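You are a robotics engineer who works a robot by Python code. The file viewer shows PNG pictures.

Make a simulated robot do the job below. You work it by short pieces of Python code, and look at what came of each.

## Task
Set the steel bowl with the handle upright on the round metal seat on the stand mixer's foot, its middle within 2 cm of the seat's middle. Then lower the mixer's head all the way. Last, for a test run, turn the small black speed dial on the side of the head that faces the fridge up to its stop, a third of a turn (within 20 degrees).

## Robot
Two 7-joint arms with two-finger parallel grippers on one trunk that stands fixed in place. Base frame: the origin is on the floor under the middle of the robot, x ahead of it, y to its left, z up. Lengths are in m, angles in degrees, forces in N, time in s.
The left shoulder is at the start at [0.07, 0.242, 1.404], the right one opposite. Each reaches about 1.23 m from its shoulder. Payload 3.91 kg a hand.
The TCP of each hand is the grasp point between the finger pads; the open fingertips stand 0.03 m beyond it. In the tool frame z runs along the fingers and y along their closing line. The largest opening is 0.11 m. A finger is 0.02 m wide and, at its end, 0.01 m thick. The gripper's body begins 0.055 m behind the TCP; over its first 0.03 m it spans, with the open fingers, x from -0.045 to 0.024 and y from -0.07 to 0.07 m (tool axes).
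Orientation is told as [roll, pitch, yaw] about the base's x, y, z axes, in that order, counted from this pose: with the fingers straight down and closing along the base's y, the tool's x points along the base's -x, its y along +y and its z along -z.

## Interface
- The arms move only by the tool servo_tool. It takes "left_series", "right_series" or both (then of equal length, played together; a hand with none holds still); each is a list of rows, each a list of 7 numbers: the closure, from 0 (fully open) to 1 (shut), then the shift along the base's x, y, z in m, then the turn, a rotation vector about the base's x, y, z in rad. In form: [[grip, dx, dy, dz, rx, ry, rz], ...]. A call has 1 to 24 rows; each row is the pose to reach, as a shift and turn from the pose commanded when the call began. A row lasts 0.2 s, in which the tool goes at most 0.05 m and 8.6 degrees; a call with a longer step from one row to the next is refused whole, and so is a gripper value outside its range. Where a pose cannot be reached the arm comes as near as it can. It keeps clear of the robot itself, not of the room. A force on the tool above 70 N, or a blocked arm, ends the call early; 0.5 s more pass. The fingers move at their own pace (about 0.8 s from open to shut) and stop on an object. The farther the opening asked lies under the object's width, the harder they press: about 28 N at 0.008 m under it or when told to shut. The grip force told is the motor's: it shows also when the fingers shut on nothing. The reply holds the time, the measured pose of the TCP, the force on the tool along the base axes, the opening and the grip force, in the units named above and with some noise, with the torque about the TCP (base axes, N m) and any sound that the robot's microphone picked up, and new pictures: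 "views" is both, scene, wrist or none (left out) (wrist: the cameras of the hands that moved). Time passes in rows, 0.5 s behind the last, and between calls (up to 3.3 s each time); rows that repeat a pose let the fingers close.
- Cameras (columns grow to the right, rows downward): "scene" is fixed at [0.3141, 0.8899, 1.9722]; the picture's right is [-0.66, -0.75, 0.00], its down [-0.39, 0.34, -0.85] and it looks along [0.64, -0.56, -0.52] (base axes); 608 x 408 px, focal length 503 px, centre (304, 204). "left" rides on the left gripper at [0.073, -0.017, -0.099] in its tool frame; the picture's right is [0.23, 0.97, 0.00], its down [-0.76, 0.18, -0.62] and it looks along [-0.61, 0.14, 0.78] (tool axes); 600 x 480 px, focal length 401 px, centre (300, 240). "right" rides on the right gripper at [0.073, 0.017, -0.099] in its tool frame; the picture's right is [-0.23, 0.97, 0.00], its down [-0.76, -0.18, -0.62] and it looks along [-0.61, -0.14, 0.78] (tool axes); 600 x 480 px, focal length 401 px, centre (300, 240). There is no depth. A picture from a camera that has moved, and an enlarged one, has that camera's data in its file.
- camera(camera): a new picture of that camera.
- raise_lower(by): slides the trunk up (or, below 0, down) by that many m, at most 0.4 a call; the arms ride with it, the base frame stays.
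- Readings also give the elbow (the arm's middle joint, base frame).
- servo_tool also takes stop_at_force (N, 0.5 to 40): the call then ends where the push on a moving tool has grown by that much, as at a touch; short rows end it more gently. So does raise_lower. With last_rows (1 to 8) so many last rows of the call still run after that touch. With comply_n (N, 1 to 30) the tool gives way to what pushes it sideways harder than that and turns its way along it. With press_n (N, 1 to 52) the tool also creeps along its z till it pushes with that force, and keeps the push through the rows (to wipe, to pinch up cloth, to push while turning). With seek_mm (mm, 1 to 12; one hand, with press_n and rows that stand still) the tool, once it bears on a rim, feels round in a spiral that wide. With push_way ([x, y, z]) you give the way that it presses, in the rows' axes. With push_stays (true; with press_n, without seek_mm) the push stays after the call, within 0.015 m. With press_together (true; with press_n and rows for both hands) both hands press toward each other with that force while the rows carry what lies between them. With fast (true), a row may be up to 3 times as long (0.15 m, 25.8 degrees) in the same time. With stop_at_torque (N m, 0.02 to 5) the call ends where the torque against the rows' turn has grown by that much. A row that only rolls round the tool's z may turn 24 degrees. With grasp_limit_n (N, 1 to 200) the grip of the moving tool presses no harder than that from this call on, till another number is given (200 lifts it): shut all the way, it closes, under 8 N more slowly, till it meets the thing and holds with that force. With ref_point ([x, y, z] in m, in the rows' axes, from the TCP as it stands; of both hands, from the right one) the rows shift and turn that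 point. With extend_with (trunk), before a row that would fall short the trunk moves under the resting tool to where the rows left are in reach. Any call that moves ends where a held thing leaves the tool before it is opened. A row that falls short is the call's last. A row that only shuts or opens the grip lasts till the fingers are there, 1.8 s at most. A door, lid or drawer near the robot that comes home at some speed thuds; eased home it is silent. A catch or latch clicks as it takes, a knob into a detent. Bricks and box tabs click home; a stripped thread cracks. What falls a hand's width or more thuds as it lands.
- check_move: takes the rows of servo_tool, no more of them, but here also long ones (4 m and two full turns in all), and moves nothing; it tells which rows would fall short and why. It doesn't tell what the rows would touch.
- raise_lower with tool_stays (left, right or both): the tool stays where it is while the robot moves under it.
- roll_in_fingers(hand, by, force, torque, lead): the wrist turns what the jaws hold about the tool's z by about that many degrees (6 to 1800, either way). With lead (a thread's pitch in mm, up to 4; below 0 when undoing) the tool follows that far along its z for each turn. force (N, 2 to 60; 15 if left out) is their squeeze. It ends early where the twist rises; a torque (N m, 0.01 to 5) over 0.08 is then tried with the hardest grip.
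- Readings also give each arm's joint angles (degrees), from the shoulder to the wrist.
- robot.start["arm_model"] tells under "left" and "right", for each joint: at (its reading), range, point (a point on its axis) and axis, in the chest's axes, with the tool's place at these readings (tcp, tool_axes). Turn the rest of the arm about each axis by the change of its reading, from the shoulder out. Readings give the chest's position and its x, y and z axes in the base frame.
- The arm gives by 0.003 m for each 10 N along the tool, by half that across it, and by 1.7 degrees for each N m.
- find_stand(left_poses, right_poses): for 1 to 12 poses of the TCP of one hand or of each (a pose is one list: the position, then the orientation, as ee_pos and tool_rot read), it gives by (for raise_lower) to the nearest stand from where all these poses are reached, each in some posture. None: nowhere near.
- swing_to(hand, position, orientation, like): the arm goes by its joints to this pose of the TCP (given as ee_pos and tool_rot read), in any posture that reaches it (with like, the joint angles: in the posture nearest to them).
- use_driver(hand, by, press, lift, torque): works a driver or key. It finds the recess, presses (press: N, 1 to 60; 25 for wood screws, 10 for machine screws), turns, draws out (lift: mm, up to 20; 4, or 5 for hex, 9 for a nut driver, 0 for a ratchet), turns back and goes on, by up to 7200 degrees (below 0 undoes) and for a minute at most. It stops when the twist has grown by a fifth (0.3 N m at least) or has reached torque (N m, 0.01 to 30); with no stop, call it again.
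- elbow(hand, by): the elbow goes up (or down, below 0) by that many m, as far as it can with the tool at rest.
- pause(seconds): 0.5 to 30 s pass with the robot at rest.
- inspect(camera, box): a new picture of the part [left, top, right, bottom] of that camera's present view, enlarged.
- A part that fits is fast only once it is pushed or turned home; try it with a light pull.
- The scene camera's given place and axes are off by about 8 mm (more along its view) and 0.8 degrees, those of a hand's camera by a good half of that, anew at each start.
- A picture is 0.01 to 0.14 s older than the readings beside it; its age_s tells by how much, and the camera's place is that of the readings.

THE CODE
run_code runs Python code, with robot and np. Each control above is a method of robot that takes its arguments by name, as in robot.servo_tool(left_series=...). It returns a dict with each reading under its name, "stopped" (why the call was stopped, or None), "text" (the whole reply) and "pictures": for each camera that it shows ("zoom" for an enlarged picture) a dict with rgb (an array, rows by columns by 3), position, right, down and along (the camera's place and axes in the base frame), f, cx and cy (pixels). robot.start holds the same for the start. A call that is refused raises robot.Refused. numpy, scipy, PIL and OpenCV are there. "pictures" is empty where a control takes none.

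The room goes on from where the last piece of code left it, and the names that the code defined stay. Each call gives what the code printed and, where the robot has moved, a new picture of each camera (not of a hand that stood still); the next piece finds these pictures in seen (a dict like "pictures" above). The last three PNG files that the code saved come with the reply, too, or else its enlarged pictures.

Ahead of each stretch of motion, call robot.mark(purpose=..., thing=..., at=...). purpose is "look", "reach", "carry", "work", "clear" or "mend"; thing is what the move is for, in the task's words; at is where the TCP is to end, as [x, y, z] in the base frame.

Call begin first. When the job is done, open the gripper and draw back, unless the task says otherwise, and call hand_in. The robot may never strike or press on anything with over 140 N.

Request:
begin()

```text
The code runs in /workdir/runs/start0.
time: 0.0
left_ee_pos: [0.5819, 0.2723, 1.7002]
left_tool_rot: [0.0, 0.1, 0.0]
left_ft_force: [0.0, 0.6, -0.1]
left_ft_torque: [0.02, -0.01, 0.0]
left_grip_width: 0.11
left_finger_force: 0.1
left_joint angles: [134.8, 51.7, -90.2, 104.0, -52.3, 115.3, -119.1]
left_elbow: [0.3322, 0.6414, 1.6618]
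right_ee_pos: [0.5004, -0.2091, 1.6611]
right_tool_rot: [0.0, 0.1, -0.1]
right_ft_force: [0.8, -0.5, -0.3]
right_ft_torque: [0.0, -0.05, -0.01]
right_grip_width: 0.1101
right_finger_force: 0.1
right_joint angles: [127.4, 51.0, -77.8, 115.9, -48.0, 113.4, -103.4]
right_elbow: [0.3594, -0.64, 1.6338]
trunk travel left (down, up): [-0.849, 0.091]
chest position: [0.01, 0.0002, 1.4033]
chest axes: [[1.0, -0.0002, -0.0076], [0.0002, 1.0, -0.0002], [0.0076, 0.0002, 1.0]]
at 0 s; pictures: scene, right, left
```

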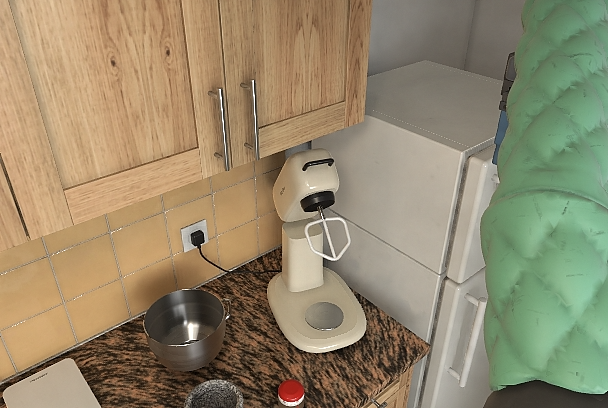

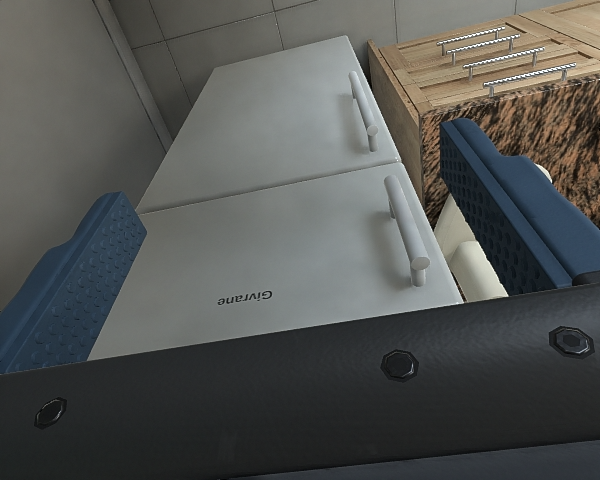

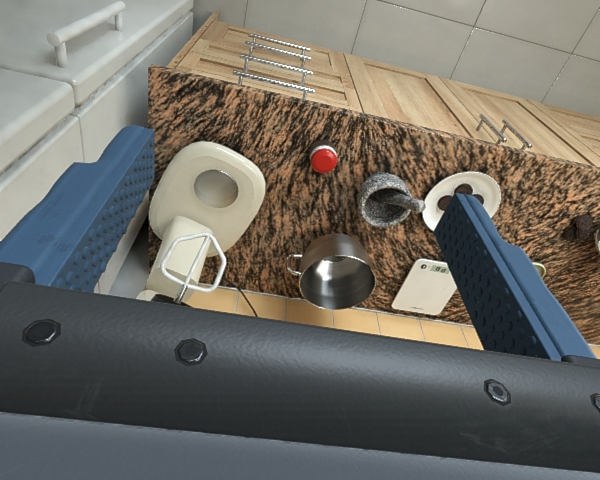

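```python
import json
from PIL import Image
print(robot.start.keys())
for k,p in robot.start['pictures'].items():
    print(k,{a:(np.round(b,4).tolist() if a!='rgb' else b.shape) for a,b in p.items()})
print(json.dumps(robot.start['arm_model'],default=lambda x:np.array(x).tolist()))
S0=robot.start['pictures']
z1=robot.inspect(camera='scene',box=[240,130,400,370])
z2=robot.inspect(camera='scene',box=[120,270,260,390])
z3=robot.inspect(camera='left',box=[120,120,400,330])
for i,z in enumerate([z1,z2,z3]):
    p=z['pictures']['zoom'];print({a:(np.round(b,4).tolist() if a!='rgb' else b.shape) for a,b in p.items()})
    Image.fromarray(p['rgb']).save(f'z{i}.png')
```

```text
dict_keys(['stopped', 'text', 'time', 'left_ee_pos', 'left_tool_rot', 'left_ft_force', 'left_ft_torque', 'left_grip_width', 'left_finger_force', 'left_joint angles', 'left_elbow', 'right_ee_pos', 'right_tool_rot', 'right_ft_force', 'right_ft_torque', 'right_grip_width', 'right_finger_force', 'right_joint angles', 'right_elbow', 'trunk travel left (down, up)', 'chest position', 'chest axes', 'pictures', 'arm_model'])
scene {'position': [0.3141, 0.8899, 1.9722], 'right': [-0.6576, -0.7534, 0.0], 'down': [-0.3938, 0.3438, -0.8525], 'along': [0.6422, -0.5606, -0.5228], 'f': 502.7, 'cx': 304.0, 'cy': 204.0, 'age_s': 0.025, 'rgb': (408, 608, 3)}
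right {'position': [0.4283, -0.1919, 1.7588], 'right': [0.2274, 0.9738, 0.0007], 'down': [0.7625, -0.1786, 0.6219], 'along': [0.6058, -0.1409, -0.7831], 'f': 400.8, 'cx': 300.0, 'cy': 240.0, 'age_s': 0.025, 'rgb': (480, 600, 3)}
left {'position': [0.5075, 0.2558, 1.7996], 'right': [-0.2267, 0.9739, 0.0006], 'down': [0.7619, 0.1769, 0.6229], 'along': [0.6067, 0.1417, -0.7823], 'f': 400.8, 'cx': 300.0, 'cy': 240.0, 'age_s': 0.051, 'rgb': (480, 600, 3)}
{"left": {"at": [134.81, 51.73, -90.16, 103.97, -52.32, 115.28, -119.07], "range": [[-66.0, 170.0], [-23.0, 147.0], [-147.0, 147.0], [2.0, 144.0], [-164.0, 164.0], [-115.0, 115.0], [-172.0, 172.0]], "point": [[0.0594, 0.1555, 0.0012], [0.0594, 0.2422, 0.0013], [0.1301, 0.3695, 0.0726], [0.3158, 0.6437, 0.2598], [0.4057, 0.5401, 0.3498], [0.5527, 0.2717, 0.4967], [0.5535, 0.2717, 0.4417]], "axis": [[0.0, -1.0, -0.0002], [-0.7101, -0.0002, 0.7041], [-0.4361, -0.785, -0.44], [0.7085, 0.0019, -0.7057], [-0.4331, 0.7907, -0.4327], [0.874, 0.4857, 0.0127], [-0.0142, -0.0006, 0.9999]], "slides": [false, false, false, false, false, false, false], "tcp": [0.5554, 0.2718, 0.3067], "tool_axes": [[-0.9999, 0.0002, -0.0142], [0.0002, 1.0, 0.0006], [0.0142, 0.0006, -0.9999]]}, "right": {"at": [127.36, 51.03, -77.85, 115.93, -48.04, 113.41, -103.37], "range": [[-66.0, 170.0], [-23.0, 147.0], [-147.0, 147.0], [2.0, 144.0], [-164.0, 164.0], [-115.0, 115.0], [-172.0, 172.0]], "point": [[0.0594, -0.1562, 0.0012], [0.0594, -0.2428, 0.0011], [0.14, -0.369, 0.0636], [0.3456, -0.6406, 0.2329], [0.4029, -0.5139, 0.32], [0.4731, -0.2109, 0.4559], [0.4739, -0.2109, 0.4009]], "axis": [[0.0, -1.0, -0.0002], [0.6129, 0.0002, -0.7902], [0.4969, -0.7776, 0.3852], [-0.7285, -0.1325, 0.6721], [0.2069, 0.8928, 0.4002], [-0.9727, 0.2315, -0.0138], [0.0142, 0.0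, -0.9999]], "slides": [false, false, false, false, false, false, false], "tcp": [0.4758, -0.2109, 0.2659], "tool_axes": [[-0.9999, 0.0004, -0.0142], [0.0004, 1.0, 0.0], [0.0142, 0.0, -0.9999]]}}
{'position': [0.3141, 0.8899, 1.9722], 'right': [-0.6576, -0.7534, 0.0], 'down': [-0.3938, 0.3438, -0.8525], 'along': [0.6422, -0.5606, -0.5228], 'f': 854.6, 'cx': 276.8, 'cy': 125.8, 'age_s': 0.025, 'rgb': (408, 608, 3)}
{'position': [0.3141, 0.8899, 1.9722], 'right': [-0.6576, -0.7534, 0.0], 'down': [-0.3938, 0.3438, -0.8525], 'along': [0.6422, -0.5606, -0.5228], 'f': 1709.1, 'cx': 691.6, 'cy': -224.4, 'age_s': 0.025, 'rgb': (408, 608, 3)}
{'position': [0.5075, 0.2558, 1.7996], 'right': [-0.2267, 0.9739, 0.0006], 'down': [0.7619, 0.1769, 0.6229], 'along': [0.6067, 0.1417, -0.7823], 'f': 858.8, 'cx': 385.7, 'cy': 272.1, 'age_s': 0.051, 'rgb': (480, 600, 3)}
at 0 s; pictures: z0.png, z1.png, z2.png
```

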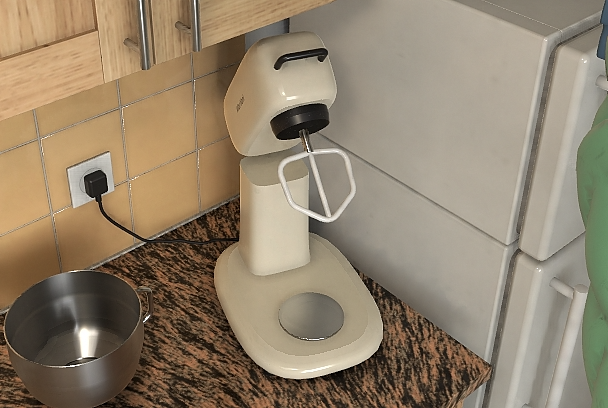

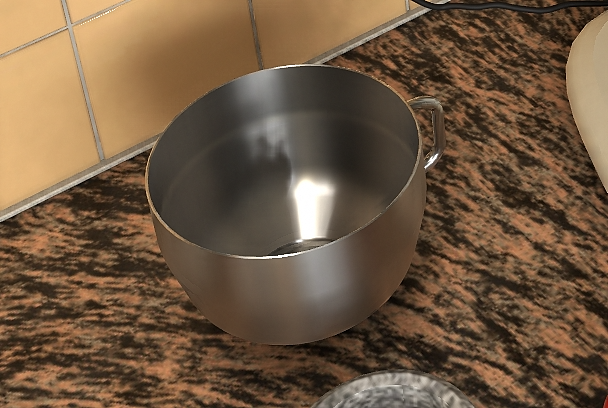

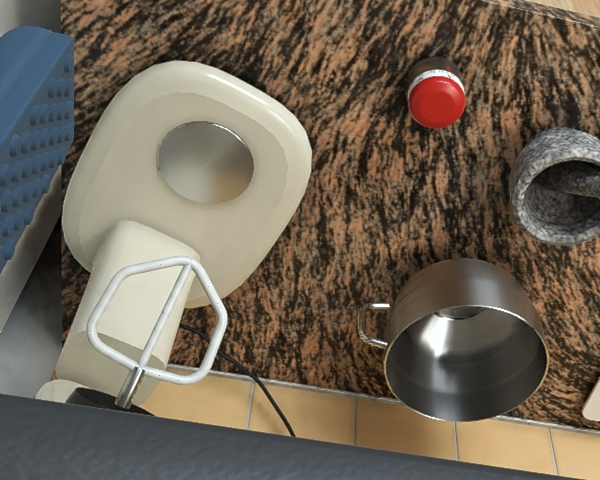

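```python
import cv2
from scipy.spatial.transform import Rotation as Rot
from scipy.optimize import least_squares
def ray(p,uv):
    d=np.array(p['along'])+np.array(p['right'])*(uv[0]-p['cx'])/p['f']+np.array(p['down'])*(uv[1]-p['cy'])/p['f']
    return np.array(p['position']),d/np.linalg.norm(d)
def proj(p,X):
    X=np.atleast_2d(X)-np.array(p['position'])
    z=X@np.array(p['along'])
    return np.stack([p['cx']+p['f']*(X@np.array(p['right']))/z,p['cy']+p['f']*(X@np.array(p['down']))/z],-1)
def tri(*obs):
    A=np.zeros((3,3));b=np.zeros(3)
    rs=[ray(p,uv) for p,uv in obs]
    for o,d in rs:
        M=np.eye(3)-np.outer(d,d);A+=M;b+=M@o
    X=np.linalg.solve(A,b)
    return X,[float(np.linalg.norm(np.cross(X-o,d))) for o,d in rs]
def onz(p,uv,z):
    o,d=ray(p,uv);return o+d*(z-o[2])/d[2]
def zoom(cam,box,name=None,up=1):
    p=robot.inspect(camera=cam,box=box)['pictures']['zoom']
    if name:
        im=Image.fromarray(p['rgb'])
        if up!=1: im=im.resize((int(im.width*up),int(im.height*up)),Image.LANCZOS)
        im.save(name)
    return p
np.set_printoptions(precision=4,suppress=True)
Z1=z1['pictures']['zoom'];Z2=z2['pictures']['zoom'];Z3=z3['pictures']['zoom']
print('seat',tri((Z1,(311,315)),(Z3,(205,163))))
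print('bowl rim',tri((Z2,(284,160)),(Z3,(466,363))))
print('beater tip',tri((Z1,(329,219)),(Z3,(190,261))))
print('red',tri((S0['scene'],(291,390)),(Z3,(437,102))))
print('corner',tri((S0['scene'],(431,346)),(S0['left'],(149,67))))
A=zoom('scene',[262,140,367,210],'a.png')
B=zoom('scene',[262,195,367,265],'b.png')
C=zoom('left',[130,215,250,311],'c.png')
```

```text
seat (array([1.0434, 0.1749, 0.9817]), [0.0054834525036273046, 0.005483452503627333])
bowl rim (array([1.1909, 0.5119, 1.0777]), [0.008896939166200855, 0.008896939166200938])
beater tip (array([0.992 , 0.1951, 1.2176]), [0.005418835995763601, 0.0054188359957635214])
red (array([0.9097, 0.4048, 0.989 ]), [0.005803764777966977, 0.005803764777966423])
corner (array([0.8035, 0.011 , 0.9457]), [0.0009593904523708672, 0.0009593904523709766])
at 0 s; pictures: a.png, b.png, c.png
```

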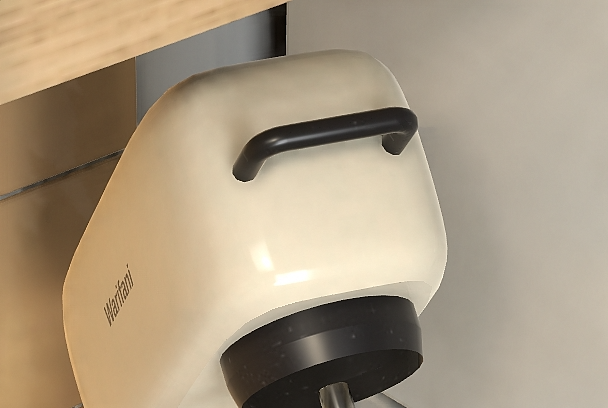

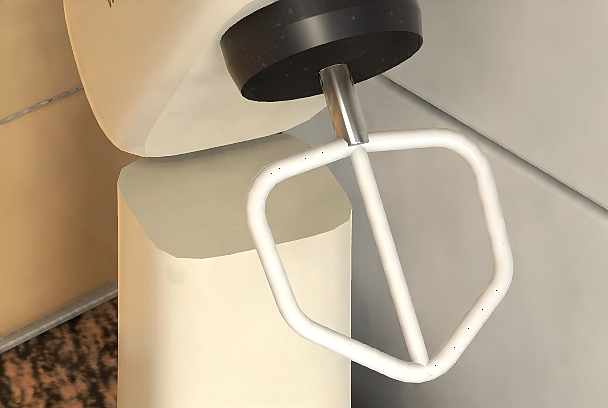

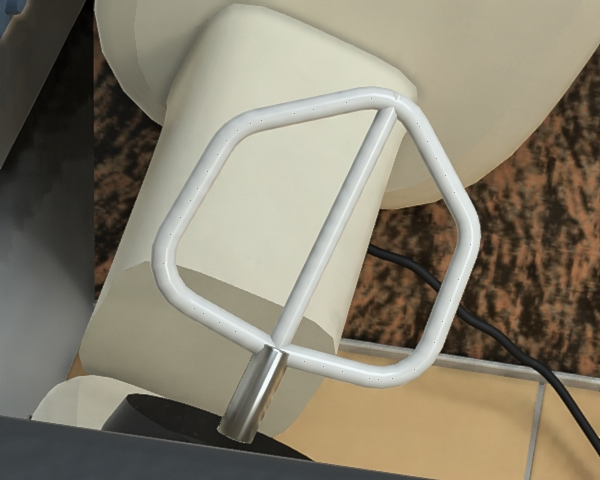

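```python
LB=zoom('left',[275,222,395,318],'a.png',2)
SB=zoom('scene',[125,282,260,373],'b.png',2)
LS=zoom('left',[135,135,285,255],'c.png',2)
```

```text
at 0 s; pictures: a.png, b.png, c.png
```

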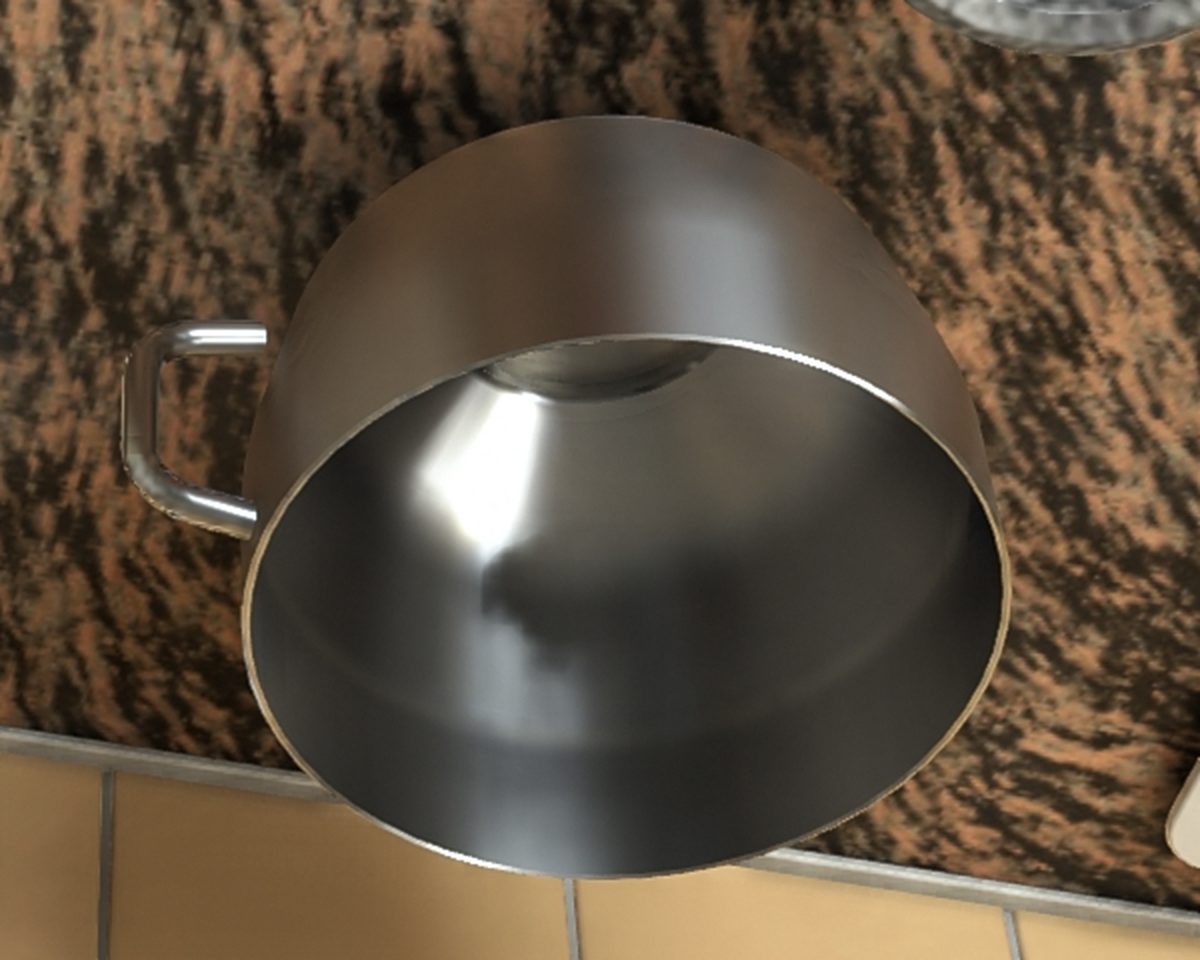

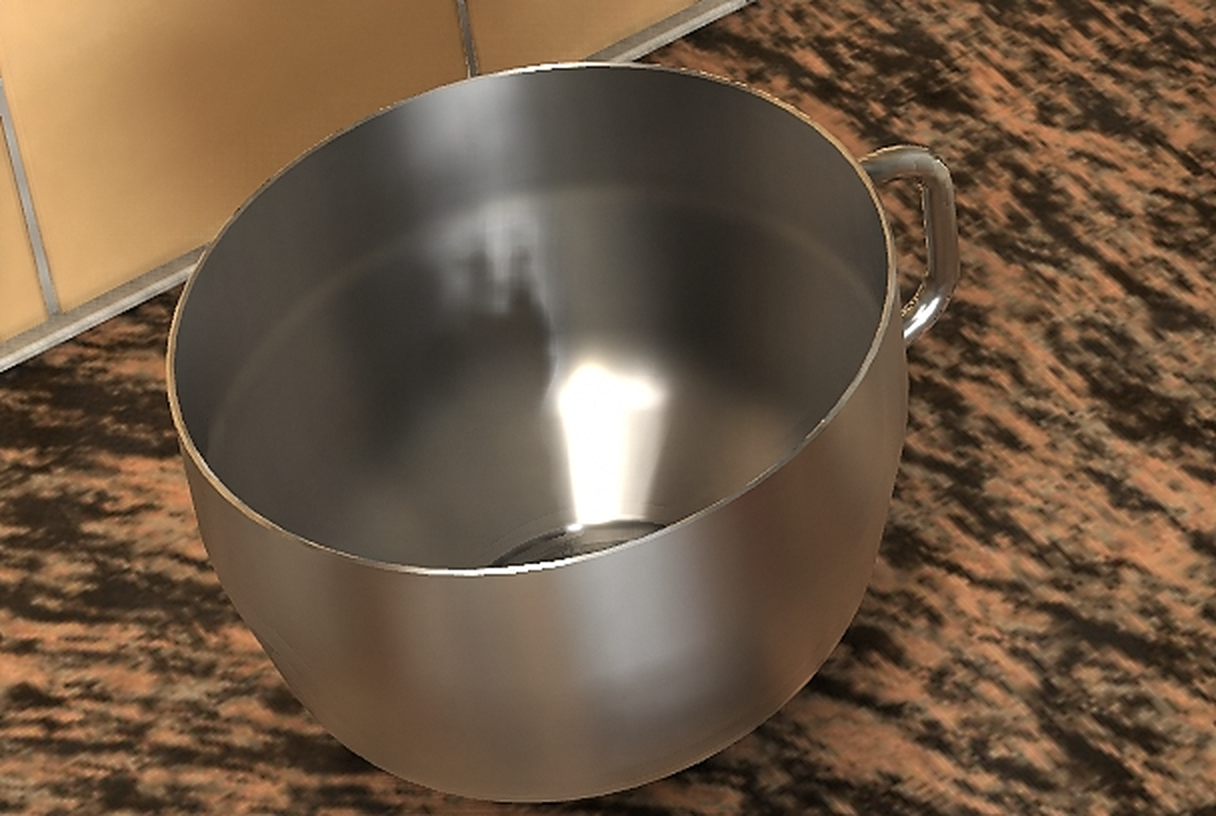

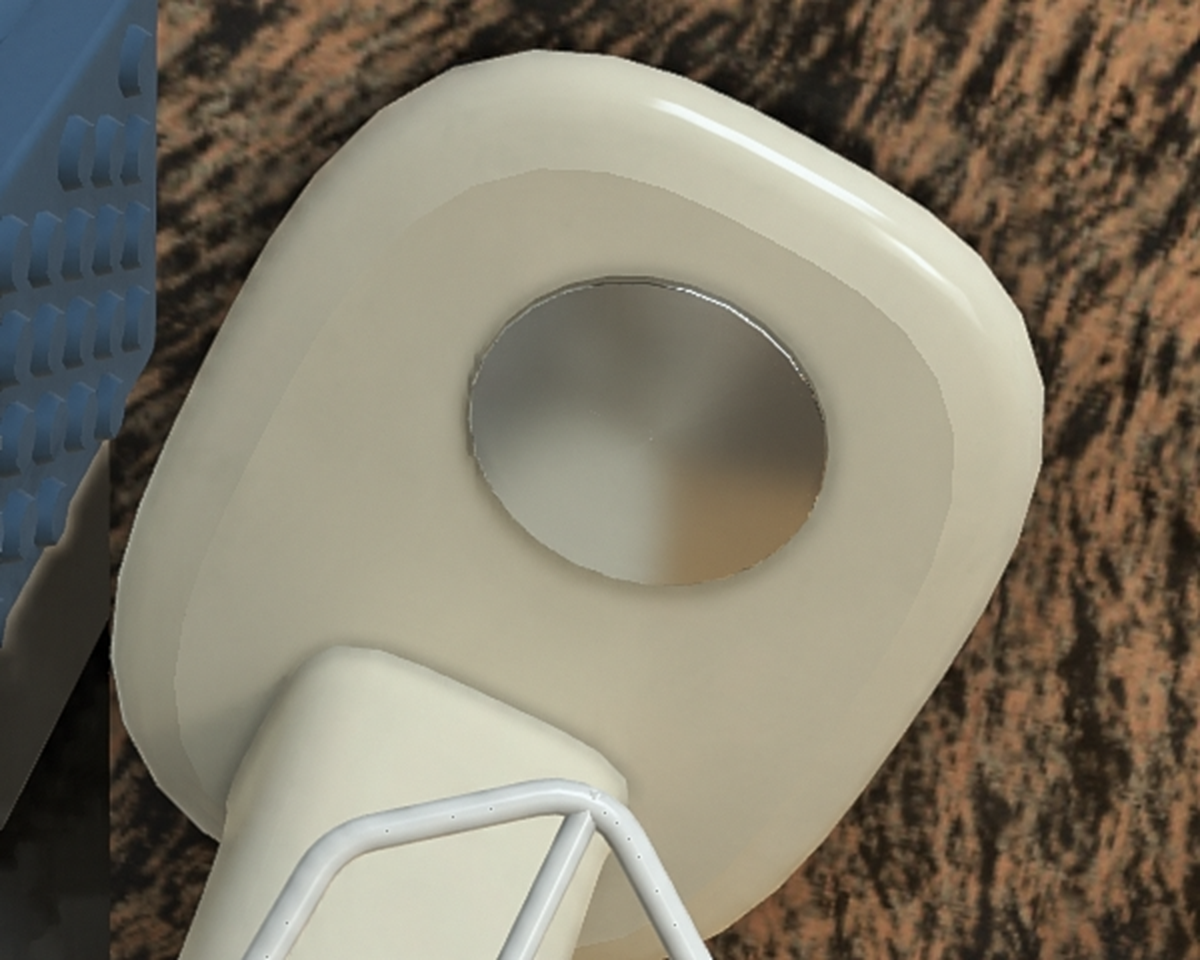

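```python
SS=zoom('scene',[255,265,390,356],'a.png',2)
SC=zoom('scene',[265,300,445,408],'b.png',2)
LC=zoom('left',[130,20,360,204],'c.png',2)
```

```text
at 0 s; pictures: a.png, b.png, c.png
```

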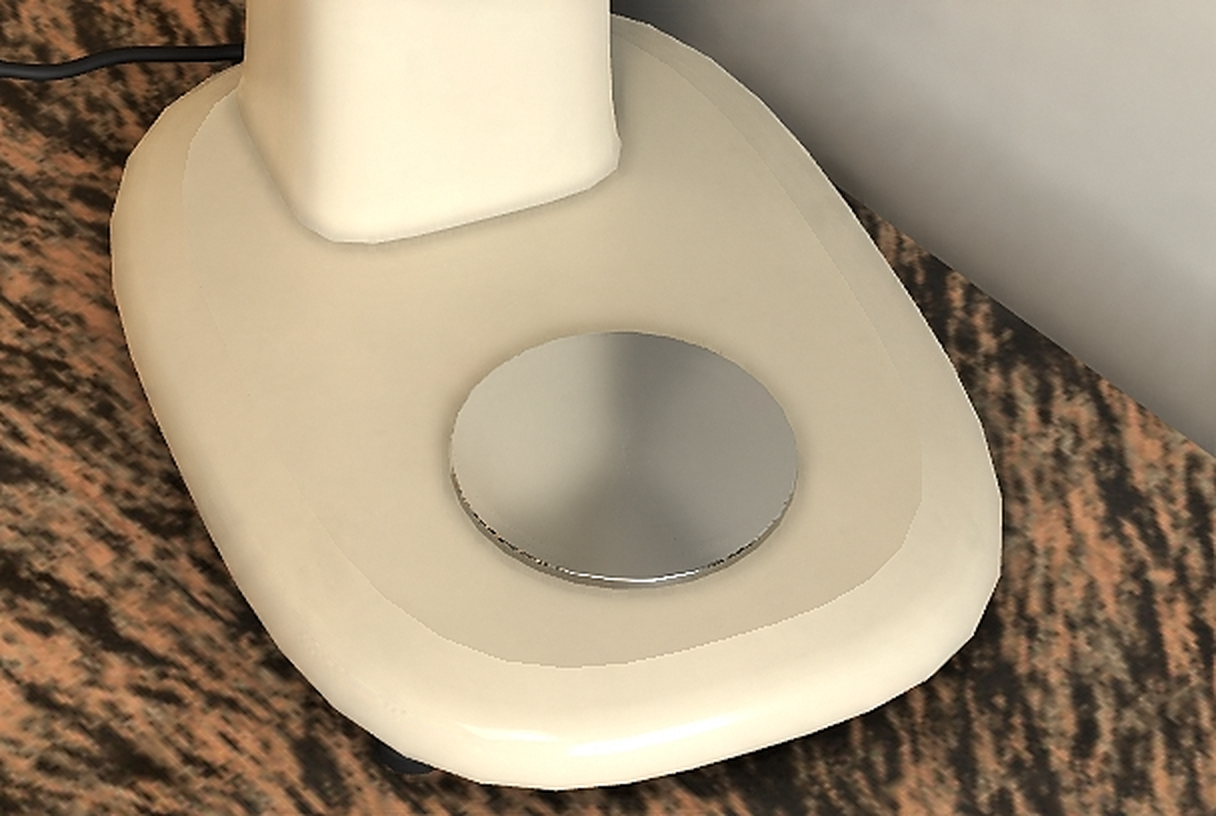

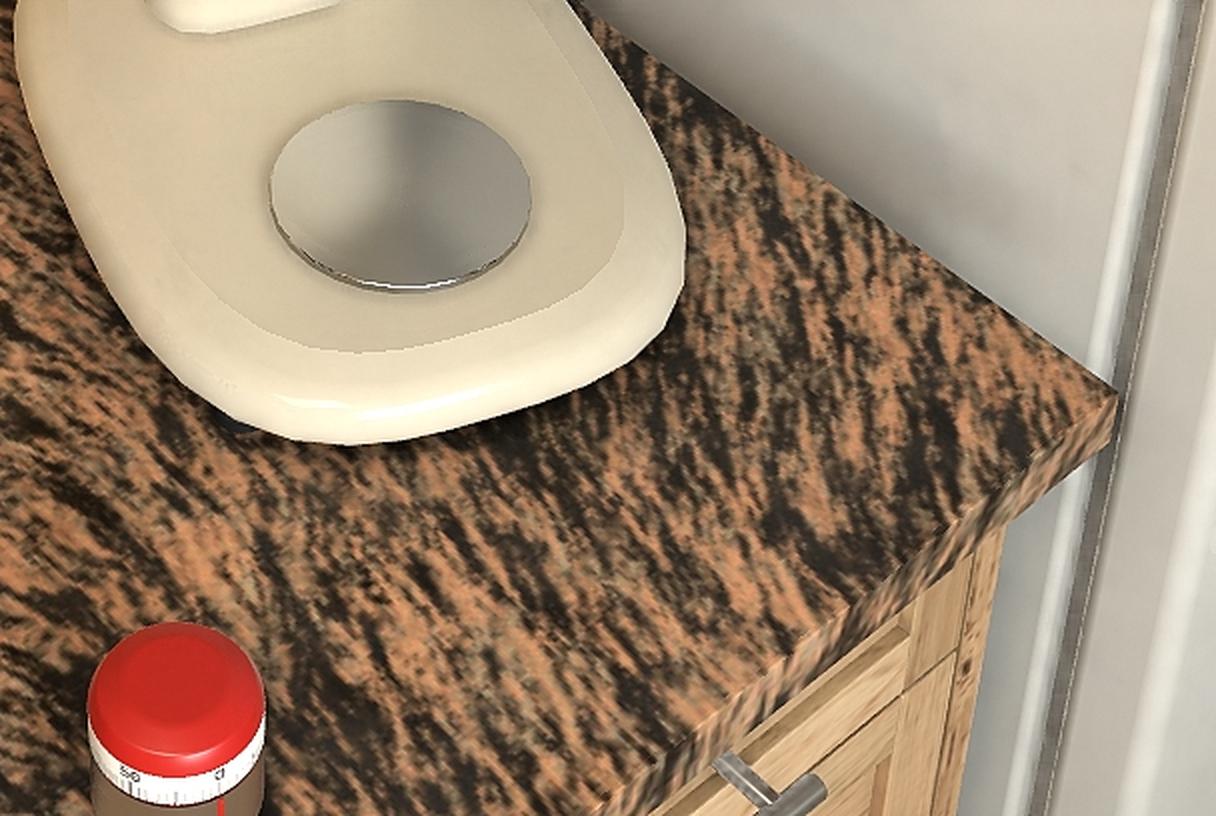

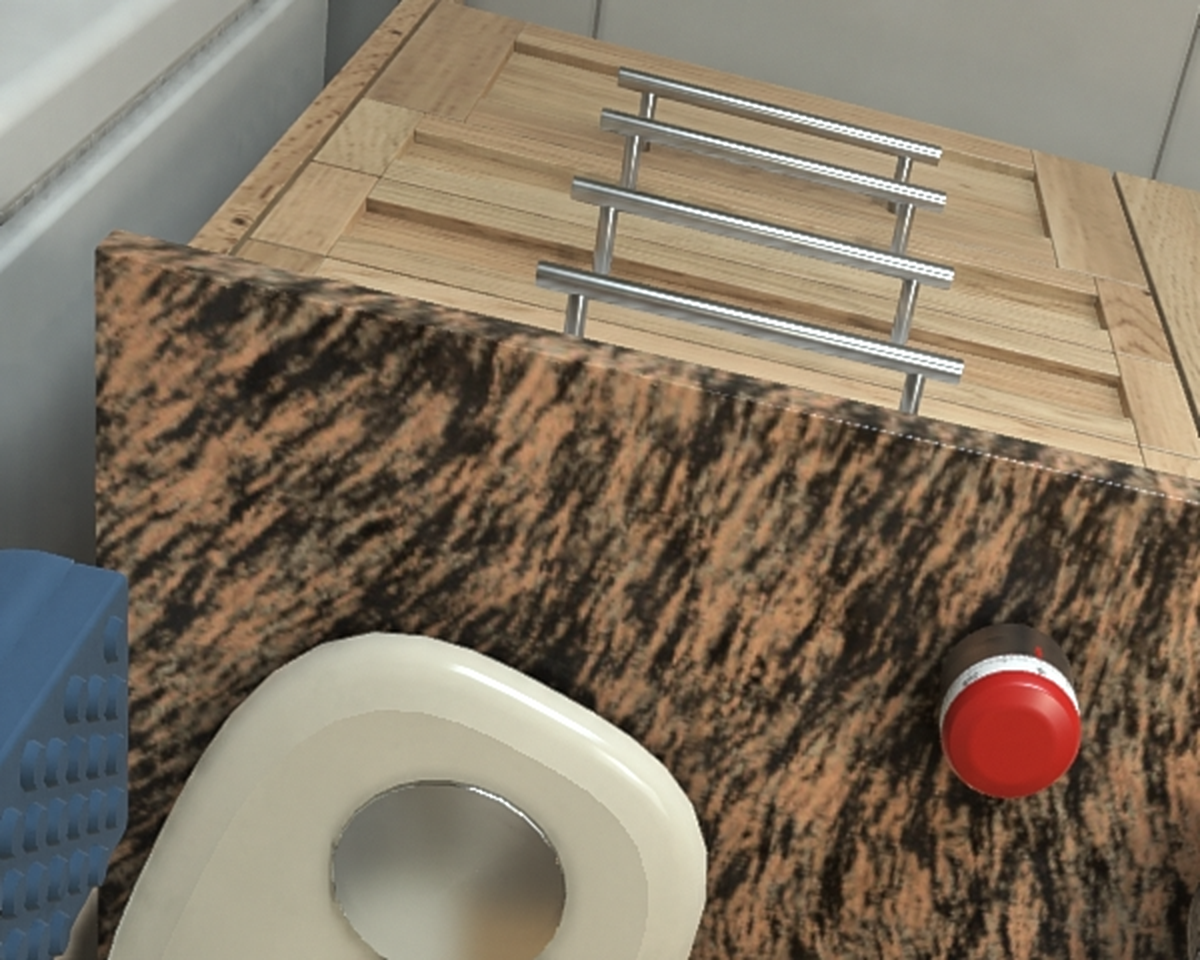

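```python
RC=zoom('right',[340,20,600,310],'a.png',2)
SF=zoom('scene',[304,0,608,204],'b.png',2)
SW=zoom('scene',[0,160,360,400],'c.png',2)
```

```text
at 0 s; pictures: a.png, b.png, c.png
```

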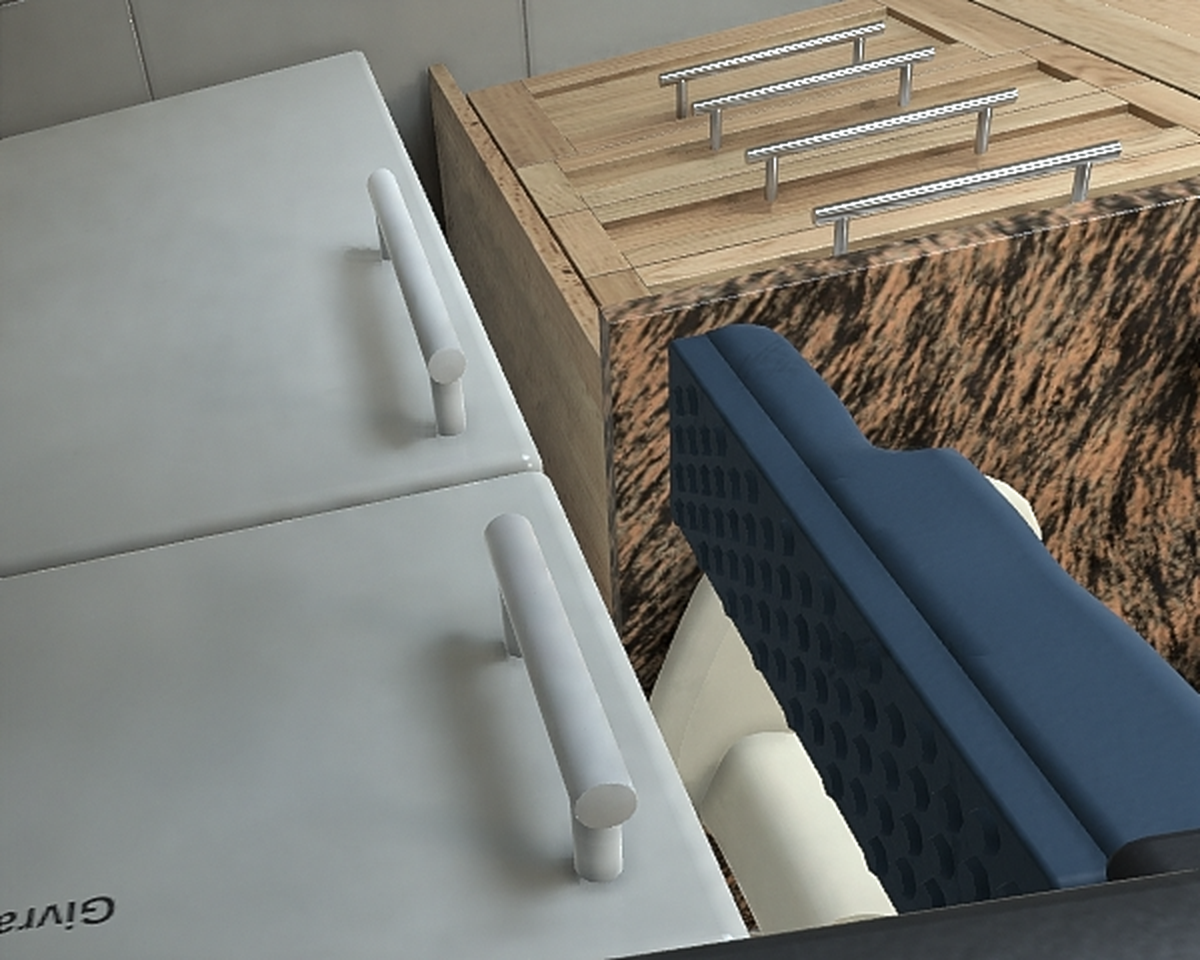

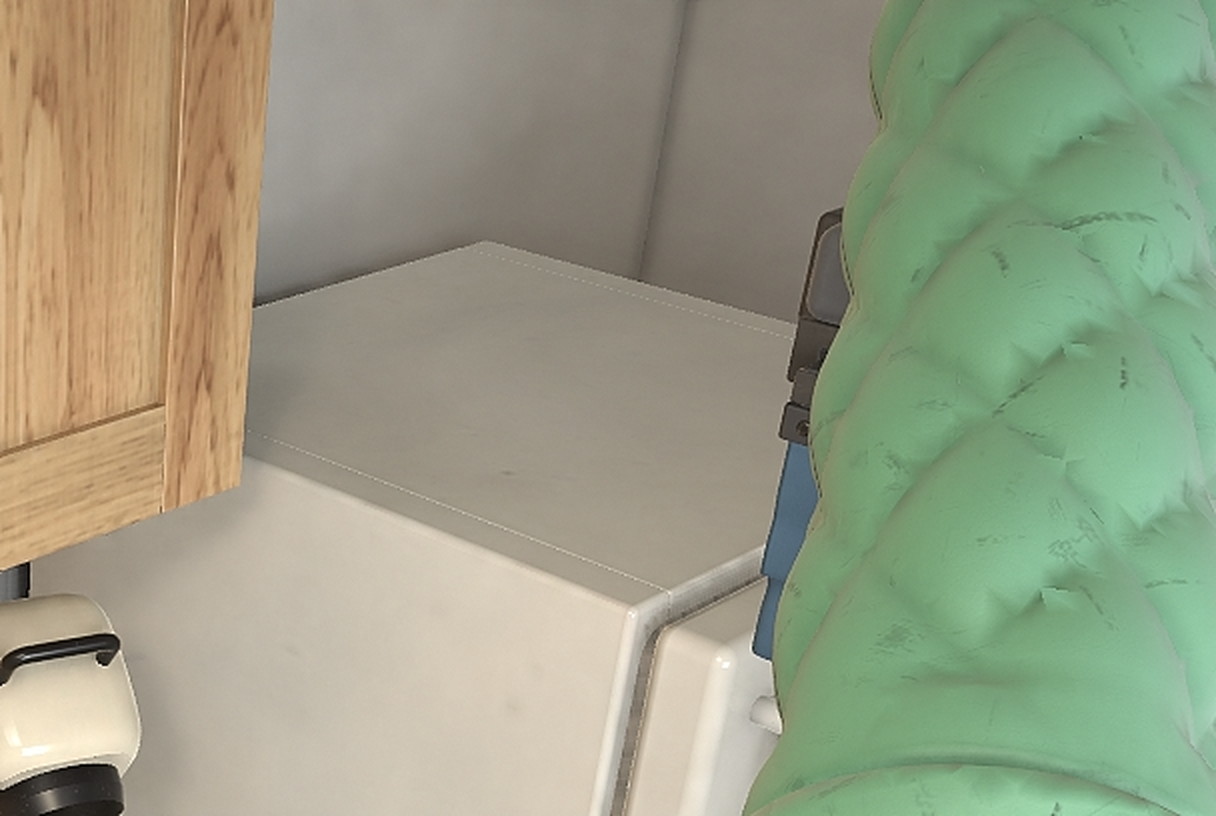

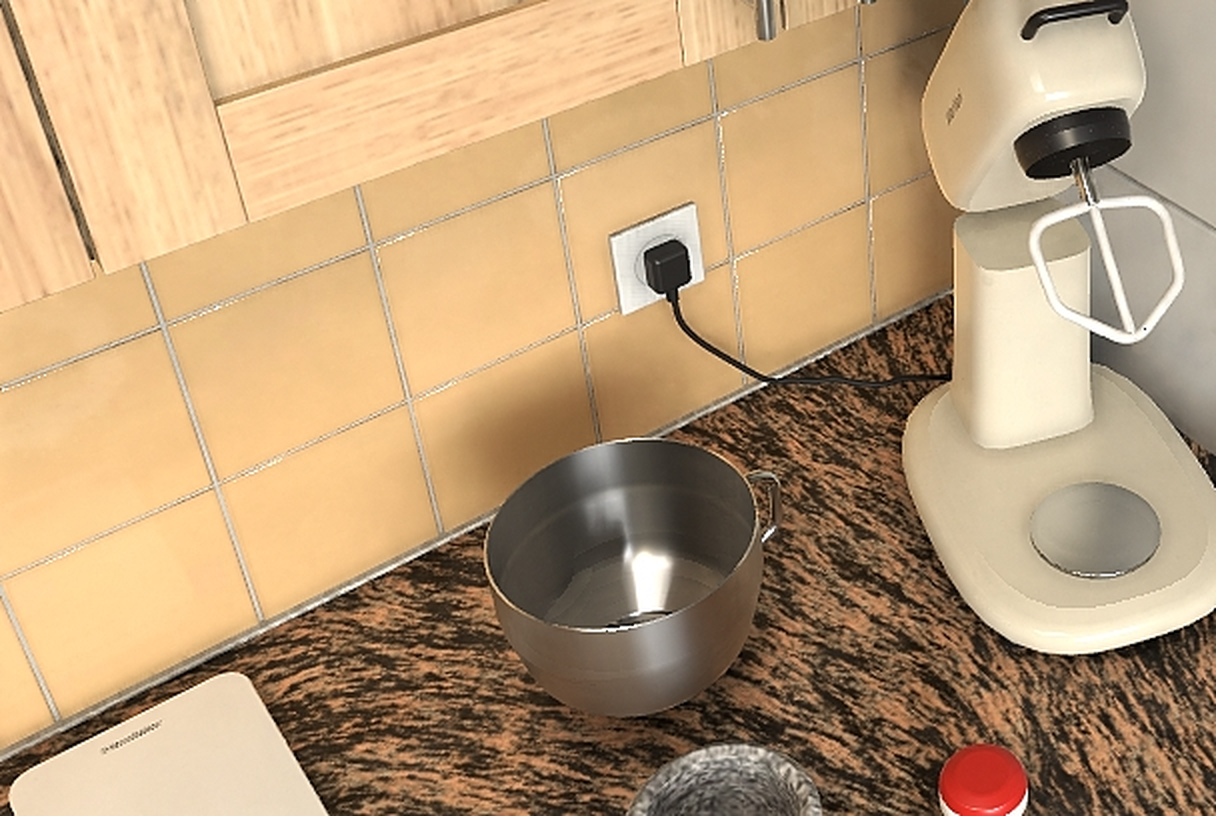

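```python
CAL={'scene':np.zeros(6),'left':np.zeros(6),'right':np.zeros(6)}
def cor(p,c):
    M=np.array([p['right'],p['down'],p['along']]).T
    U,_,Vt=np.linalg.svd(M);M=U@Vt
    M2=M@Rot.from_rotvec(c[:3]).as_matrix()
    q=dict(p);q['position']=np.array(p['position'])+M@c[3:]
    q['right'],q['down'],q['along']=M2.T
    return q
def h(u,v): return (u/2,v/2)
PTS={
'seat':[('left',LS,h(651,437)),('scene',SS,h(626,453))],
'corner':[('left',LC,h(96,250)),('scene',SC,h(1118,394)),('right',RC,h(611,322))],
'h1a':[('left',LC,h(538,273)),('scene',SC,h(818,785)),('right',RC,h(814,216))],
'h1b':[('left',LC,h(962,372)),('right',RC,h(1122,150))],
'h2a':[('left',LC,h(573,188)),('right',RC,h(747,156))],
'h2b':[('left',LC,h(953,277)),('right',RC,h(1018,95))],
'h3a':[('left',LC,h(602,120)),('right',RC,h(694,108))],
'h3b':[('left',LC,h(945,201)),('right',RC,h(934,52))],
'h4a':[('left',LC,h(619,77)),('right',RC,h(660,80))],
'h4b':[('left',LC,h(941,154)),('right',RC,h(885,26))],
'red':[('left',LC,h(1012,745)),('scene',SC,h(174,675))],
'btip':[('left',C,(397,98)),('scene',B,(428,373))],
'btop':[('left',C,(277,350)),('scene',B,(358,146))],
'shaft':[('left',C,(236,433)),('scene',B,(334,71))],
}
CIRC={'rim':[('left',LB,[h(*a) for a in [(245,620),(262,540),(320,462),(400,404),(500,358),(640,336),(780,352),(900,406),(985,505),(1007,590),(985,680),(900,783),(760,856),(600,879),(460,857),(340,797),(270,715)]]),
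 ('scene',SB,[h(*a) for a in [(171,370),(190,280),(260,193),(360,123),(470,80),(590,65),(720,80),(820,130),(880,205),(892,280),(865,370),(780,463),(660,532),(560,563),(450,572),(330,552),(235,503),(185,440)]])],
 'seatc':[('left',LS,[h(*a) for a in [(471,410),(500,335),(560,294),(630,281),(710,298),(790,358),(827,445),(805,525),(750,570),(670,585),(580,567),(500,502)]]),
 ('scene',SS,[h(*a) for a in [(451,450),(475,388),(540,346),(620,331),(710,349),(775,400),(797,462),(770,528),(700,570),(630,580),(540,563),(475,515)]])]}
CINIT={'rim':[1.19,.51,1.08,.09],'seatc':[1.04,.175,.98,.045]}
def bundle(extra=None,verbose=True):
    global CAL,P3,C3
    names=list(PTS);cn=list(CIRC);cams=['scene','left','right']
    x0=np.concatenate([np.zeros(18)]+[tri(*[(p,uv) for c,p,uv in PTS[n]])[0] for n in names]+[CINIT[n] for n in cn])
    def unpack(x):
        cal={c:x[6*i:6*i+6] for i,c in enumerate(cams)}
        P={n:x[18+3*i:21+3*i] for i,n in enumerate(names)}
        o=18+3*len(names)
        Cc={n:x[o+4*i:o+4*i+4] for i,n in enumerate(cn)}
        return cal,P,Cc
    def res(x):
        cal,P,Cc=unpack(x);r=[]
        for c in cams:
            s=1 if c=='scene' else .55
            r+=list(cal[c][:3]/(np.radians(.5)*s))+list(cal[c][3:]/(np.array([.005,.005,.008])*s))
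        for n in names:
            for c,p,uv in PTS[n]:
                r+=list((proj(cor(p,cal[c]),P[n])[0]-uv)/p['f']/0.0012)
        for n in cn:
            for c,p,uvs in CIRC[n]:
                q=cor(p,cal[c])
                for uv in uvs:
                    X=onz(q,uv,Cc[n][2]);r.append((np.linalg.norm(X[:2]-Cc[n][:2])-Cc[n][3])/0.0015)
        if extra: r+=list(extra(cal,P,Cc))
        return np.array(r)
    s=least_squares(res,x0,loss='soft_l1',x_scale=0.01)
    CAL,P3,C3=unpack(s.x)
    if verbose:
        print('cost',s.cost,len(s.fun))
        for c in cams: print(c,np.degrees(CAL[c][:3]),CAL[c][3:])
        for n in names: print(n,P3[n],[round(float(np.linalg.norm(proj(cor(p,CAL[c]),P3[n])[0]-uv)/p['f']*1000),1) for c,p,uv in PTS[n]])
        print(C3)
def ex(cal,P,Cc):
    r=[]
    for i in '1234': r.append((P[f'h{i}a'][2]-P[f'h{i}b'][2])/.001)
    for i in '234':
        for e in 'ab': r+=list((P[f'h{i}{e}'][:2]-P[f'h1{e}'][:2])/.001)
    r+=list((P['seat']-Cc['seatc'][:3])/.001)
    # vertical lines in the scene camera
    for p,a,b in [(SF,h(272,5),h(240,484)),(SW,h(143,265),h(261,618)),(SW,h(358,188),h(441,533)),(SW,h(546,120),h(599,440)),(SW,h(858,8),h(875,318))]:
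        q=cor(p,cal['scene']);n=np.cross(ray(q,a)[1],ray(q,b)[1]);r.append(n[2]/np.linalg.norm(n)/.004)
    return r
bundle(ex)
def K(c,p): return cor(p,CAL[c])
zc=P3['corner'][2]
print('wall',[onz(K('scene',SW),h(*a),zc) for a in [(60,730),(263,628),(443,542),(747,391),(877,329)]])
print('wall L',[onz(K('left',LB),h(*a),zc) for a in [(108,742),(1006,882)]])
print('front',[onz(K('left',LC),h(*a),zc) for a in [(96,250),(700,392),(1190,500),(98,540)]])
```

```text
cost 8.376556388175672 161
scene [-0.4035 -0.2419 -0.3988] [-0.0011  0.0055 -0.0024]
left [-0.0704 -0.1553  0.4272] [-0.0023  0.0004 -0.0043]
right [-0.0593  0.1113 -0.0788] [ 0.0012 -0.0001  0.0011]
seat [1.0611 0.1677 0.9474] [0.4, 0.3]
corner [ 0.8162 -0.0054  0.9065] [0.2, 0.1, 0.1]
h1a [0.8189 0.161  0.8007] [1.3, 0.3, 0.8]
h1b [0.8195 0.3632 0.801 ] [0.2, 0.7]
h2a [0.8189 0.161  0.6521] [0.4, 0.5]
h2b [0.8194 0.3633 0.6522] [0.3, 0.4]
h3a [0.8191 0.1612 0.5037] [0.6, 0.4]
h3b [0.8194 0.3629 0.5036] [0.4, 0.1]
h4a [0.8192 0.1606 0.397 ] [0.2, 0.5]
h4b [0.8193 0.3631 0.397 ] [0.7, 0.3]
red [0.9202 0.4055 0.9709] [0.7, 0.9]
btip [1.0053 0.1886 1.1933] [0.0, 0.0]
btop [1.0824 0.161  1.2599] [0.3, 0.6]
shaft [1.1086 0.1514 1.2811] [0.1, 0.2]
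{'rim': array([1.2103, 0.5146, 1.0565, 0.0993]), 'seatc': array([1.0614, 0.1677, 0.9476, 0.0548])}
wall [array([1.4459, 0.8854, 0.9065]), array([1.4475, 0.7311, 0.9065]), array([1.4441, 0.5783, 0.9065]), array([1.4446, 0.2694, 0.9065]), array([1.4414, 0.1166, 0.9065])]
wall L [array([1.4397, 0.419 , 0.9065]), array([1.4409, 0.7244, 0.9065])]
front [array([ 0.8161, -0.0052,  0.9065]), array([0.8191, 0.2448, 0.9065]), array([0.8187, 0.463 , 0.9065]), array([ 0.9422, -0.0057,  0.9065])]
at 0 s; pictures: none, as the robot has not moved
```

```python
def onplane(p,uv,P0,n):
    o,d=ray(p,uv);n=np.array(n,float);return o+d*((np.array(P0)-o)@n)/(d@n)
sf=K('scene',SF);s0=K('scene',S0['scene']);l0=K('left',S0['left']);r0=K('right',S0['right']);rc=K('right',RC)
print('cab corner',onplane(sf,h(240,486),[0,-.005,0],[0,1,0]))
print('fridge upper handle top',tri((rc,h(605,805)),(s0,(497,178))))
print('fridge lower handle top',tri((rc,h(447,365)),(s0,(483,299)),(l0,(54,39))))
print('fridge door corner at gap',tri((rc,h(541,470)),(s0,(461,283)),(l0,(72,83))))
for y in (-.04,-.06,-.08):
    print(y,[onplane(sf,h(*a),[0,y,0],[0,1,0]) for a in [(632,610),(245,455),(722,655)]],onplane(s0,(441,275),[0,y,0],[0,1,0]))
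F=np.array([-.941,.339,0]);N=np.array([-.339,-.941,0]);seat=P3['seat']
def mix(X): X=np.array(X)-seat;return np.array([X@F,X@N,X[2]])
a=K('scene',A);b=K('scene',B)
print('handle mid',onplane(a,(335,129),seat,N),mix(onplane(a,(335,129),seat,N)))
for w in (.035,.04,.045,.05):
    print(w,mix(onplane(a,(244,173),seat-w*N,N)),mix(onplane(a,(393,147),seat+w*N,N)))
for n in ('btip','btop','shaft'): print(n,mix(P3[n]))
print('mortar',tri((s0,(215,402)),(l0,(385,205))),onz(l0,(385,205),.99),onz(l0,(360,205),.99),onz(l0,(418,206),1.03))
print('bowl handle',tri((K('left',LB),h(140,460)),(K('scene',SB),h(935,170))))
M1=zoom('left',[345,160,445,240],'a.png',1)
M2=zoom('scene',[200,60,380,230],'b.png',2)
```

```text
cab corner [ 1.1189 -0.005   1.4704]
fridge upper handle top (array([ 0.79  , -0.1206,  1.3951]), [0.008198073209708273, 0.008198073209708062])
fridge lower handle top (array([ 0.7575, -0.1258,  1.0445]), [0.0010151927815957255, 0.002066331929163546, 0.0027460087046407367])
fridge door corner at gap (array([ 0.8094, -0.0853,  1.0892]), [0.0018357809586235024, 0.0017891071861390942, 0.003366415175192903])
-0.04 [array([ 0.8506, -0.04  ,  1.4719]), array([ 1.1479, -0.04  ,  1.4734]), array([ 0.7923, -0.04  ,  1.4666])] [ 0.8448 -0.04    1.1207]
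-0.06 [array([ 0.8622, -0.06  ,  1.4613]), array([ 1.1658, -0.06  ,  1.4628]), array([ 0.8026, -0.06  ,  1.4559])] [ 0.8562 -0.06    1.1025]
-0.08 [array([ 0.8737, -0.08  ,  1.4507]), array([ 1.1837, -0.08  ,  1.4522]), array([ 0.8129, -0.08  ,  1.4451])] [ 0.8677 -0.08    1.0844]
handle mid [1.1157 0.1481 1.4066] [-0.058  -0.      0.4592]
0.035 [-0.0737 -0.035   0.437 ] [-0.0755  0.035   0.4358]
0.04 [-0.0607 -0.04    0.4444] [-0.0866  0.04    0.4295]
0.045 [-0.0476 -0.045   0.4518] [-0.0977  0.045   0.4231]
0.05 [-0.0346 -0.05    0.4592] [-0.1087  0.05    0.4168]
btip [ 0.0596 -0.0007  0.2459]
btop [-0.0223 -0.0009  0.3125]
shaft [-0.0502 -0.0008  0.3337]
mortar (array([0.9836, 0.5727, 0.998 ]), [0.0005721949520168037, 0.0005721949520170233]) [0.9877 0.5757 0.99  ] [1.0009 0.5163 0.99  ] [0.95   0.6354 1.03  ]
bowl handle (array([1.2086, 0.3839, 1.0276]), [0.0009656538424330961, 0.0009656538424332347])
at 0 s; pictures: a.png, b.png
```

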